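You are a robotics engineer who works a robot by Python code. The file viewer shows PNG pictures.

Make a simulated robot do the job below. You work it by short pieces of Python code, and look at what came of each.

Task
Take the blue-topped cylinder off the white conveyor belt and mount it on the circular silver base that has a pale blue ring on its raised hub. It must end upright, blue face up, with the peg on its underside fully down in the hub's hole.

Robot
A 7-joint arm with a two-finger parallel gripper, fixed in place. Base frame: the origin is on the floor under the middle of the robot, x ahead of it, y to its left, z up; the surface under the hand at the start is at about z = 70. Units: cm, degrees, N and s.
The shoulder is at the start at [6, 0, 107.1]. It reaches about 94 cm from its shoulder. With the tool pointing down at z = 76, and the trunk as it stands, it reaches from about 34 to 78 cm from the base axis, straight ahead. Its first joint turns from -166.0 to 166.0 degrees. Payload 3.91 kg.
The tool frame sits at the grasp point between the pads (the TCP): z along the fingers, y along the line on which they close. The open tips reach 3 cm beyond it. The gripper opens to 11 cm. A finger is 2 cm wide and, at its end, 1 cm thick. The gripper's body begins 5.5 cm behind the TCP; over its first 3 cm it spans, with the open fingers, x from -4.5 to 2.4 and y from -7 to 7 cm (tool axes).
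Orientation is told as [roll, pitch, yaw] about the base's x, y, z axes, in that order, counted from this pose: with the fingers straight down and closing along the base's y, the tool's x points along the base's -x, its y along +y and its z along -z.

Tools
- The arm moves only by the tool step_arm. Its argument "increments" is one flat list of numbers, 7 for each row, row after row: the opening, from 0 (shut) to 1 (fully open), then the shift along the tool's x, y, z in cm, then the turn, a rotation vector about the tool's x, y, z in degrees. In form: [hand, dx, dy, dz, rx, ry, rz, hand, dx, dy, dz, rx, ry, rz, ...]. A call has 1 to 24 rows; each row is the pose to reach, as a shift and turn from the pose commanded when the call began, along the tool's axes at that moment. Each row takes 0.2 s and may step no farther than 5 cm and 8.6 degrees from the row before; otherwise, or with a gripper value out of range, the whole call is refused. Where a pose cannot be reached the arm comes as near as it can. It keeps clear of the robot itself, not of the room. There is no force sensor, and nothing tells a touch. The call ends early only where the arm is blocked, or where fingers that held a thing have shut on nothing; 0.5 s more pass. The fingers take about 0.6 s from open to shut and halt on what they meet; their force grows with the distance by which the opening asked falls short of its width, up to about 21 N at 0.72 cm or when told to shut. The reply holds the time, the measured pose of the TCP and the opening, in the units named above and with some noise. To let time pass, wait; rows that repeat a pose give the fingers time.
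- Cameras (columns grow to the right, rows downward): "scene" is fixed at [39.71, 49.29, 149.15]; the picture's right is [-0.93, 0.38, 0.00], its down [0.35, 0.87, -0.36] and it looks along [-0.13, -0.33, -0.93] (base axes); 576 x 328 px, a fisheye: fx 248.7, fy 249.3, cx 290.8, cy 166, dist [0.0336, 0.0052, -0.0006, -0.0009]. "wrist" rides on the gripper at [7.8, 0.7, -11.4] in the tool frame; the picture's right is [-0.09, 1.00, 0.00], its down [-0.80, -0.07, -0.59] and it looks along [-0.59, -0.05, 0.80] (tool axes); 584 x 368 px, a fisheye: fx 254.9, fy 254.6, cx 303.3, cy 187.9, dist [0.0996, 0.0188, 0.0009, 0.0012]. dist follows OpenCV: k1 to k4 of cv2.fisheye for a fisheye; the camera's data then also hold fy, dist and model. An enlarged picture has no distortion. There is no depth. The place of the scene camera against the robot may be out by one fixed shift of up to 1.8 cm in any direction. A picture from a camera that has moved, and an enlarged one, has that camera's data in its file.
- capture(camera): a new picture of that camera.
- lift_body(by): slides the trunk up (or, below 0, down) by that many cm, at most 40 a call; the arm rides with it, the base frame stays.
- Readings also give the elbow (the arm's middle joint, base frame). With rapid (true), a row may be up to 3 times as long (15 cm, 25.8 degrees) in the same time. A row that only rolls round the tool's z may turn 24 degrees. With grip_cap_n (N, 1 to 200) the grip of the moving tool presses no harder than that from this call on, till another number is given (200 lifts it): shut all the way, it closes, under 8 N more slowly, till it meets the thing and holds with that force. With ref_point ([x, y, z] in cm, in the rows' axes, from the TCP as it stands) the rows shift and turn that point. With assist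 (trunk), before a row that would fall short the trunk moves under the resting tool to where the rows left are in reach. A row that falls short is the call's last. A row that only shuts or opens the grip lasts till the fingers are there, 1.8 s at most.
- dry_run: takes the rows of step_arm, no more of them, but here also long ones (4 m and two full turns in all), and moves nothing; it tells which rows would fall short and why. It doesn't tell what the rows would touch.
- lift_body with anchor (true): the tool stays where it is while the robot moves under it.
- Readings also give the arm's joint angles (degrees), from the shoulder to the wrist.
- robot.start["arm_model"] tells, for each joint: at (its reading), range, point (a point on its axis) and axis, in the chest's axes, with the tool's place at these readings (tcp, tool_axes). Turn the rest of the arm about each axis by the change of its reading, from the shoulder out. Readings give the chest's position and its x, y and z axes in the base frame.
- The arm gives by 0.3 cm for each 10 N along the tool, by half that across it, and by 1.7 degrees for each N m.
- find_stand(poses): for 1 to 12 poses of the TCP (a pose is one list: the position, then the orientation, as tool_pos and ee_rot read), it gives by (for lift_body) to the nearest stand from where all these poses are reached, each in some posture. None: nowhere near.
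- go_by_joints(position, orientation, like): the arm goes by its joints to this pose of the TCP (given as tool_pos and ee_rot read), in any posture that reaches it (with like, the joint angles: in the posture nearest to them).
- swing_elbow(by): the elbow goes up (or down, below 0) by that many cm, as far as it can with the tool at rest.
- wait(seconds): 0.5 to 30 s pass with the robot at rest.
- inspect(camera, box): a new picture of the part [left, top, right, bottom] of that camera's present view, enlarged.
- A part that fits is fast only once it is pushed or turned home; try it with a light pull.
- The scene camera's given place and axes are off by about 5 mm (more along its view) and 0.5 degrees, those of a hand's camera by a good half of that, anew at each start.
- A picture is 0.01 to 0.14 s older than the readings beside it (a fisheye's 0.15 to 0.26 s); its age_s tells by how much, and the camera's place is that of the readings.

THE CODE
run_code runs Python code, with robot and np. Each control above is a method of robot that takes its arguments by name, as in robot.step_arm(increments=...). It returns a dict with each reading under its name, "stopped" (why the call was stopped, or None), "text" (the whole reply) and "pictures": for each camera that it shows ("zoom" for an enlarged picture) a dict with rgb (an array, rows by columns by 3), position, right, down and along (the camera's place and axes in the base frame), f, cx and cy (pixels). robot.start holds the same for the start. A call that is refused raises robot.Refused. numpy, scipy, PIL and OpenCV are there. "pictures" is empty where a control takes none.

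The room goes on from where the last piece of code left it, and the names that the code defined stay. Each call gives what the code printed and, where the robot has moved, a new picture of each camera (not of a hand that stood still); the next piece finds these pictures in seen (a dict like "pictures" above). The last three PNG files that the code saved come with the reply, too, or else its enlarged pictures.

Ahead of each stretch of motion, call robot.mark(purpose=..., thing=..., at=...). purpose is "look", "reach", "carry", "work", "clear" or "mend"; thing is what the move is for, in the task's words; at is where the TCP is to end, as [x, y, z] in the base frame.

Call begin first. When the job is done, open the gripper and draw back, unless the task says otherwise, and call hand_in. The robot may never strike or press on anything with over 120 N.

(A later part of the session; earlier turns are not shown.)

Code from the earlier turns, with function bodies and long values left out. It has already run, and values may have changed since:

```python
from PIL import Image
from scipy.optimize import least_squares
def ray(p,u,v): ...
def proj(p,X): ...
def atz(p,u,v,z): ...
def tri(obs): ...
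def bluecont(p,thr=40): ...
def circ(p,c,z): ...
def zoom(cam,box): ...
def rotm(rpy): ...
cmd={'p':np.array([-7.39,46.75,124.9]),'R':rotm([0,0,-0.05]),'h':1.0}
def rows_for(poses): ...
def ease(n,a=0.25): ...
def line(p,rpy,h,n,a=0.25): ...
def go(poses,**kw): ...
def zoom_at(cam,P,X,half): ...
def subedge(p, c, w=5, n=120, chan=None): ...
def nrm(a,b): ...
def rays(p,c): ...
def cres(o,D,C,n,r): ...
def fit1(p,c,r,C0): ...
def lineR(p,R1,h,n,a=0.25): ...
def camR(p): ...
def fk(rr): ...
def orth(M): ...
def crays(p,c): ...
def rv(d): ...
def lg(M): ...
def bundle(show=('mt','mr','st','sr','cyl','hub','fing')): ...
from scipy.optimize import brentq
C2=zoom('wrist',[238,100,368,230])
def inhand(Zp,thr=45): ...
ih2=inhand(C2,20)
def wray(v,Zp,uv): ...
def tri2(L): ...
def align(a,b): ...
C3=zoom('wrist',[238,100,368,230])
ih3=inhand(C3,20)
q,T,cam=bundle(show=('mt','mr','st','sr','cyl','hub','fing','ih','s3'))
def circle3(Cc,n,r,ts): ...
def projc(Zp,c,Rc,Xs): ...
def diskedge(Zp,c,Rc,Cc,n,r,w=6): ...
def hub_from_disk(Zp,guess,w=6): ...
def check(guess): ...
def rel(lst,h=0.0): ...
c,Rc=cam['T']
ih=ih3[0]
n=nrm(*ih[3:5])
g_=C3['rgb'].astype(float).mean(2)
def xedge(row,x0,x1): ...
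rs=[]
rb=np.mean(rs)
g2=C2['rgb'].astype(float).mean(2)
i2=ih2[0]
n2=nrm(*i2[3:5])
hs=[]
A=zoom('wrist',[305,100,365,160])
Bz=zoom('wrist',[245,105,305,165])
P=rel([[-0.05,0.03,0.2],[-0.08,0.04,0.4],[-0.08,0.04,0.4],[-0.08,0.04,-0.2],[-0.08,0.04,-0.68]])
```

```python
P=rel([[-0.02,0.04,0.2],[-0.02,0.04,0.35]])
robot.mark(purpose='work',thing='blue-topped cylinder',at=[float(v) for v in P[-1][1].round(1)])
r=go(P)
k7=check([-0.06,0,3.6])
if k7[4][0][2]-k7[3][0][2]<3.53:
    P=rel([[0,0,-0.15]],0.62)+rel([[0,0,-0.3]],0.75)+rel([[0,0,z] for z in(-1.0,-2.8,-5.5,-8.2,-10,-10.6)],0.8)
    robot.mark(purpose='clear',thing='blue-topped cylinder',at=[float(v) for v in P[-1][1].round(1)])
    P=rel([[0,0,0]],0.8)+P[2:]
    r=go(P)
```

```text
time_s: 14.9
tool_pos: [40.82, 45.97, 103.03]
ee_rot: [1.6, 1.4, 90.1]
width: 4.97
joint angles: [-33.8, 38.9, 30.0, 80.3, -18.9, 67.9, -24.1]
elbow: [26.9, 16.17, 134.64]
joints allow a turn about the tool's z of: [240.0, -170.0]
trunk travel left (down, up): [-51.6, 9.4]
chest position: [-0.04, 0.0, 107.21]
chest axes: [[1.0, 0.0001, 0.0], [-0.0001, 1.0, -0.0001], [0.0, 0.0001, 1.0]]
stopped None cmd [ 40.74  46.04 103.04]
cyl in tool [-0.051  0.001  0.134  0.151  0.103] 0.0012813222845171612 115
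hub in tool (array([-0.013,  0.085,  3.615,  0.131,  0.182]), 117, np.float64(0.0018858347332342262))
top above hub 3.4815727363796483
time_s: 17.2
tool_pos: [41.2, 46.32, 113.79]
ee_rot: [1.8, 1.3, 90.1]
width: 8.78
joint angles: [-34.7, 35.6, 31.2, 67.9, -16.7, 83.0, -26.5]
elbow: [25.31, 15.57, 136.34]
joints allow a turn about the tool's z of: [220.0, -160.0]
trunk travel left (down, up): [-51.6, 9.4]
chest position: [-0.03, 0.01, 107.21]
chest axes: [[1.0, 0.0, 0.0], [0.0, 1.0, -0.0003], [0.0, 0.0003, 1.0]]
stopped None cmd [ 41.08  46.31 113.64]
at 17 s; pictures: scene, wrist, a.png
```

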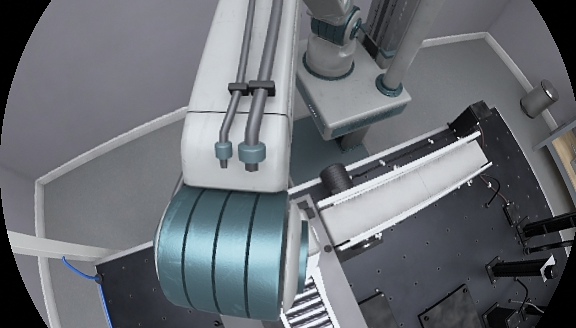

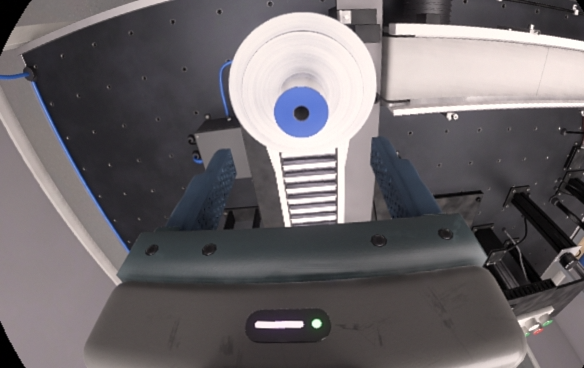

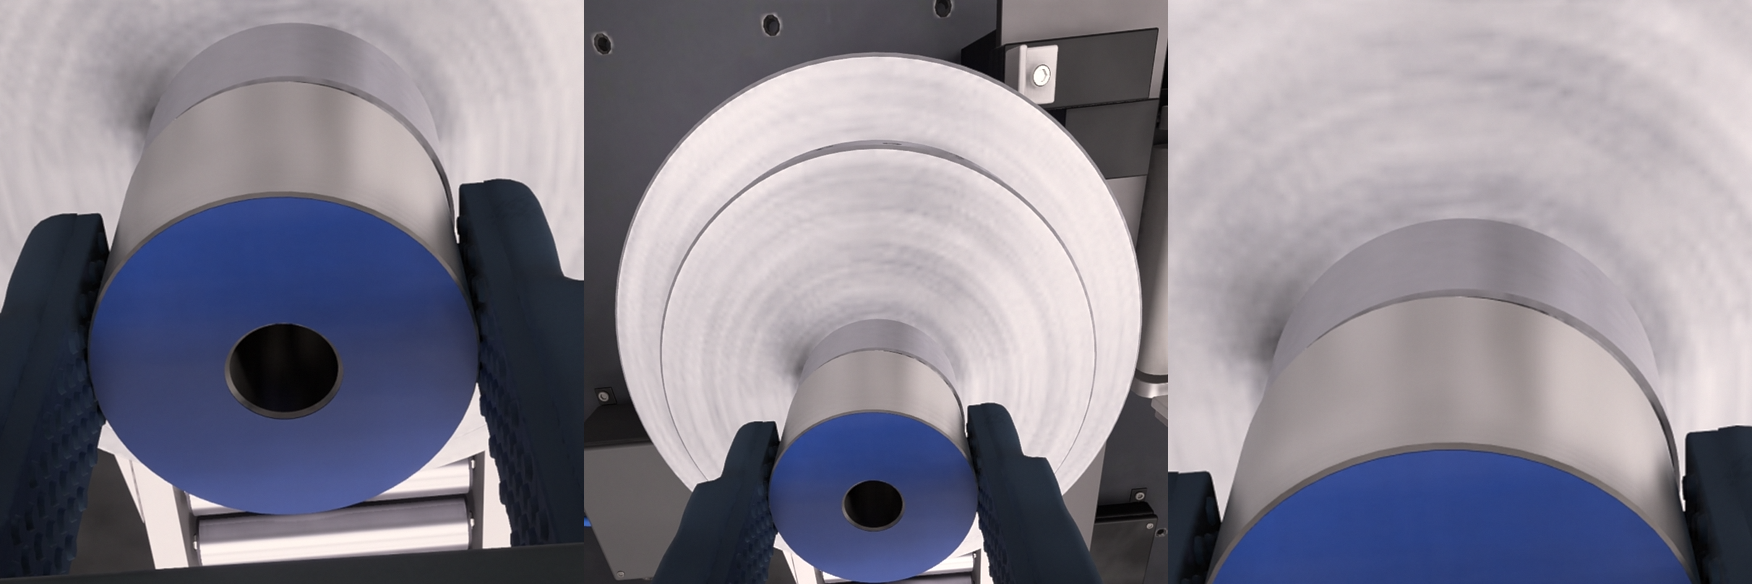

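```python
Ck=zoom('wrist',[255,60,350,155]);Dk=zoom('wrist',[215,2,395,182])
Image.fromarray(np.hstack([Ck['rgb'],Dk['rgb']])).save('a.png')
E=subedge(Ck,bluecont(Ck,30)[0],w=4);D=crays(Ck,E)@cam['T'][1].T
s=least_squares(lambda x:cres(cam['T'][0],D,x[:3],nrm(*x[3:5]),q['cyl'][5]),[0,0,10.7,0,0]);b=hub_from_disk(Dk,[0,0.05,14.2],8)
print(s.x,b,b[0][2]-s.x[2])
```

```text
[ 0.016 -0.063 10.737  0.307  0.14 ] (array([-0.001,  0.001, 14.263,  0.49 ,  0.051]), 170, np.float64(0.0025503636385253428)) 3.5262350259037074
at 17 s; pictures: a.png
```

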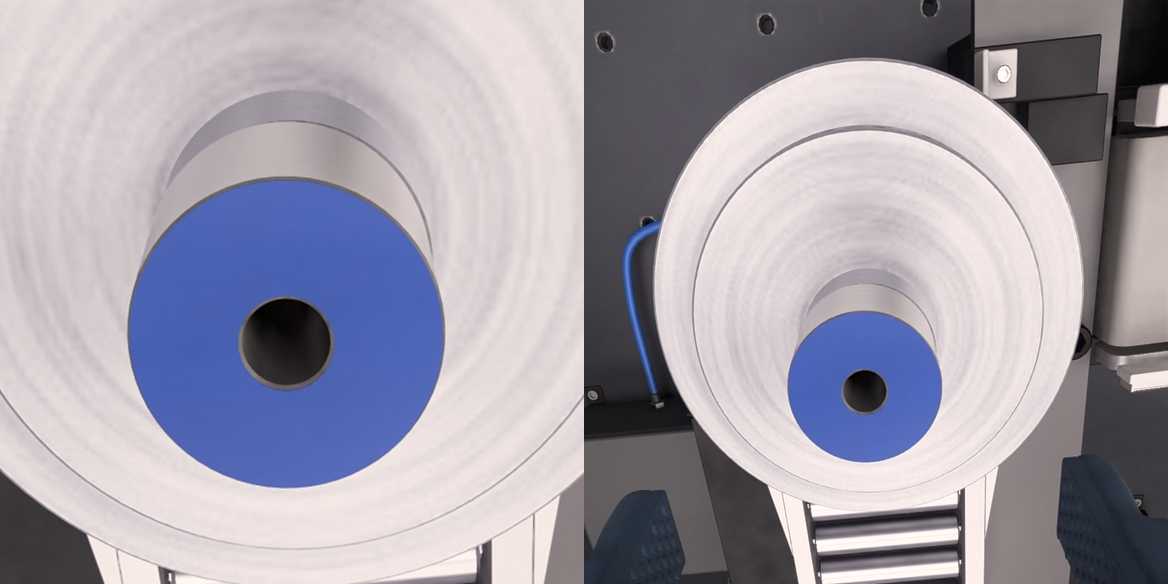

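Request:
hand_in()

```text
Handed in.
```

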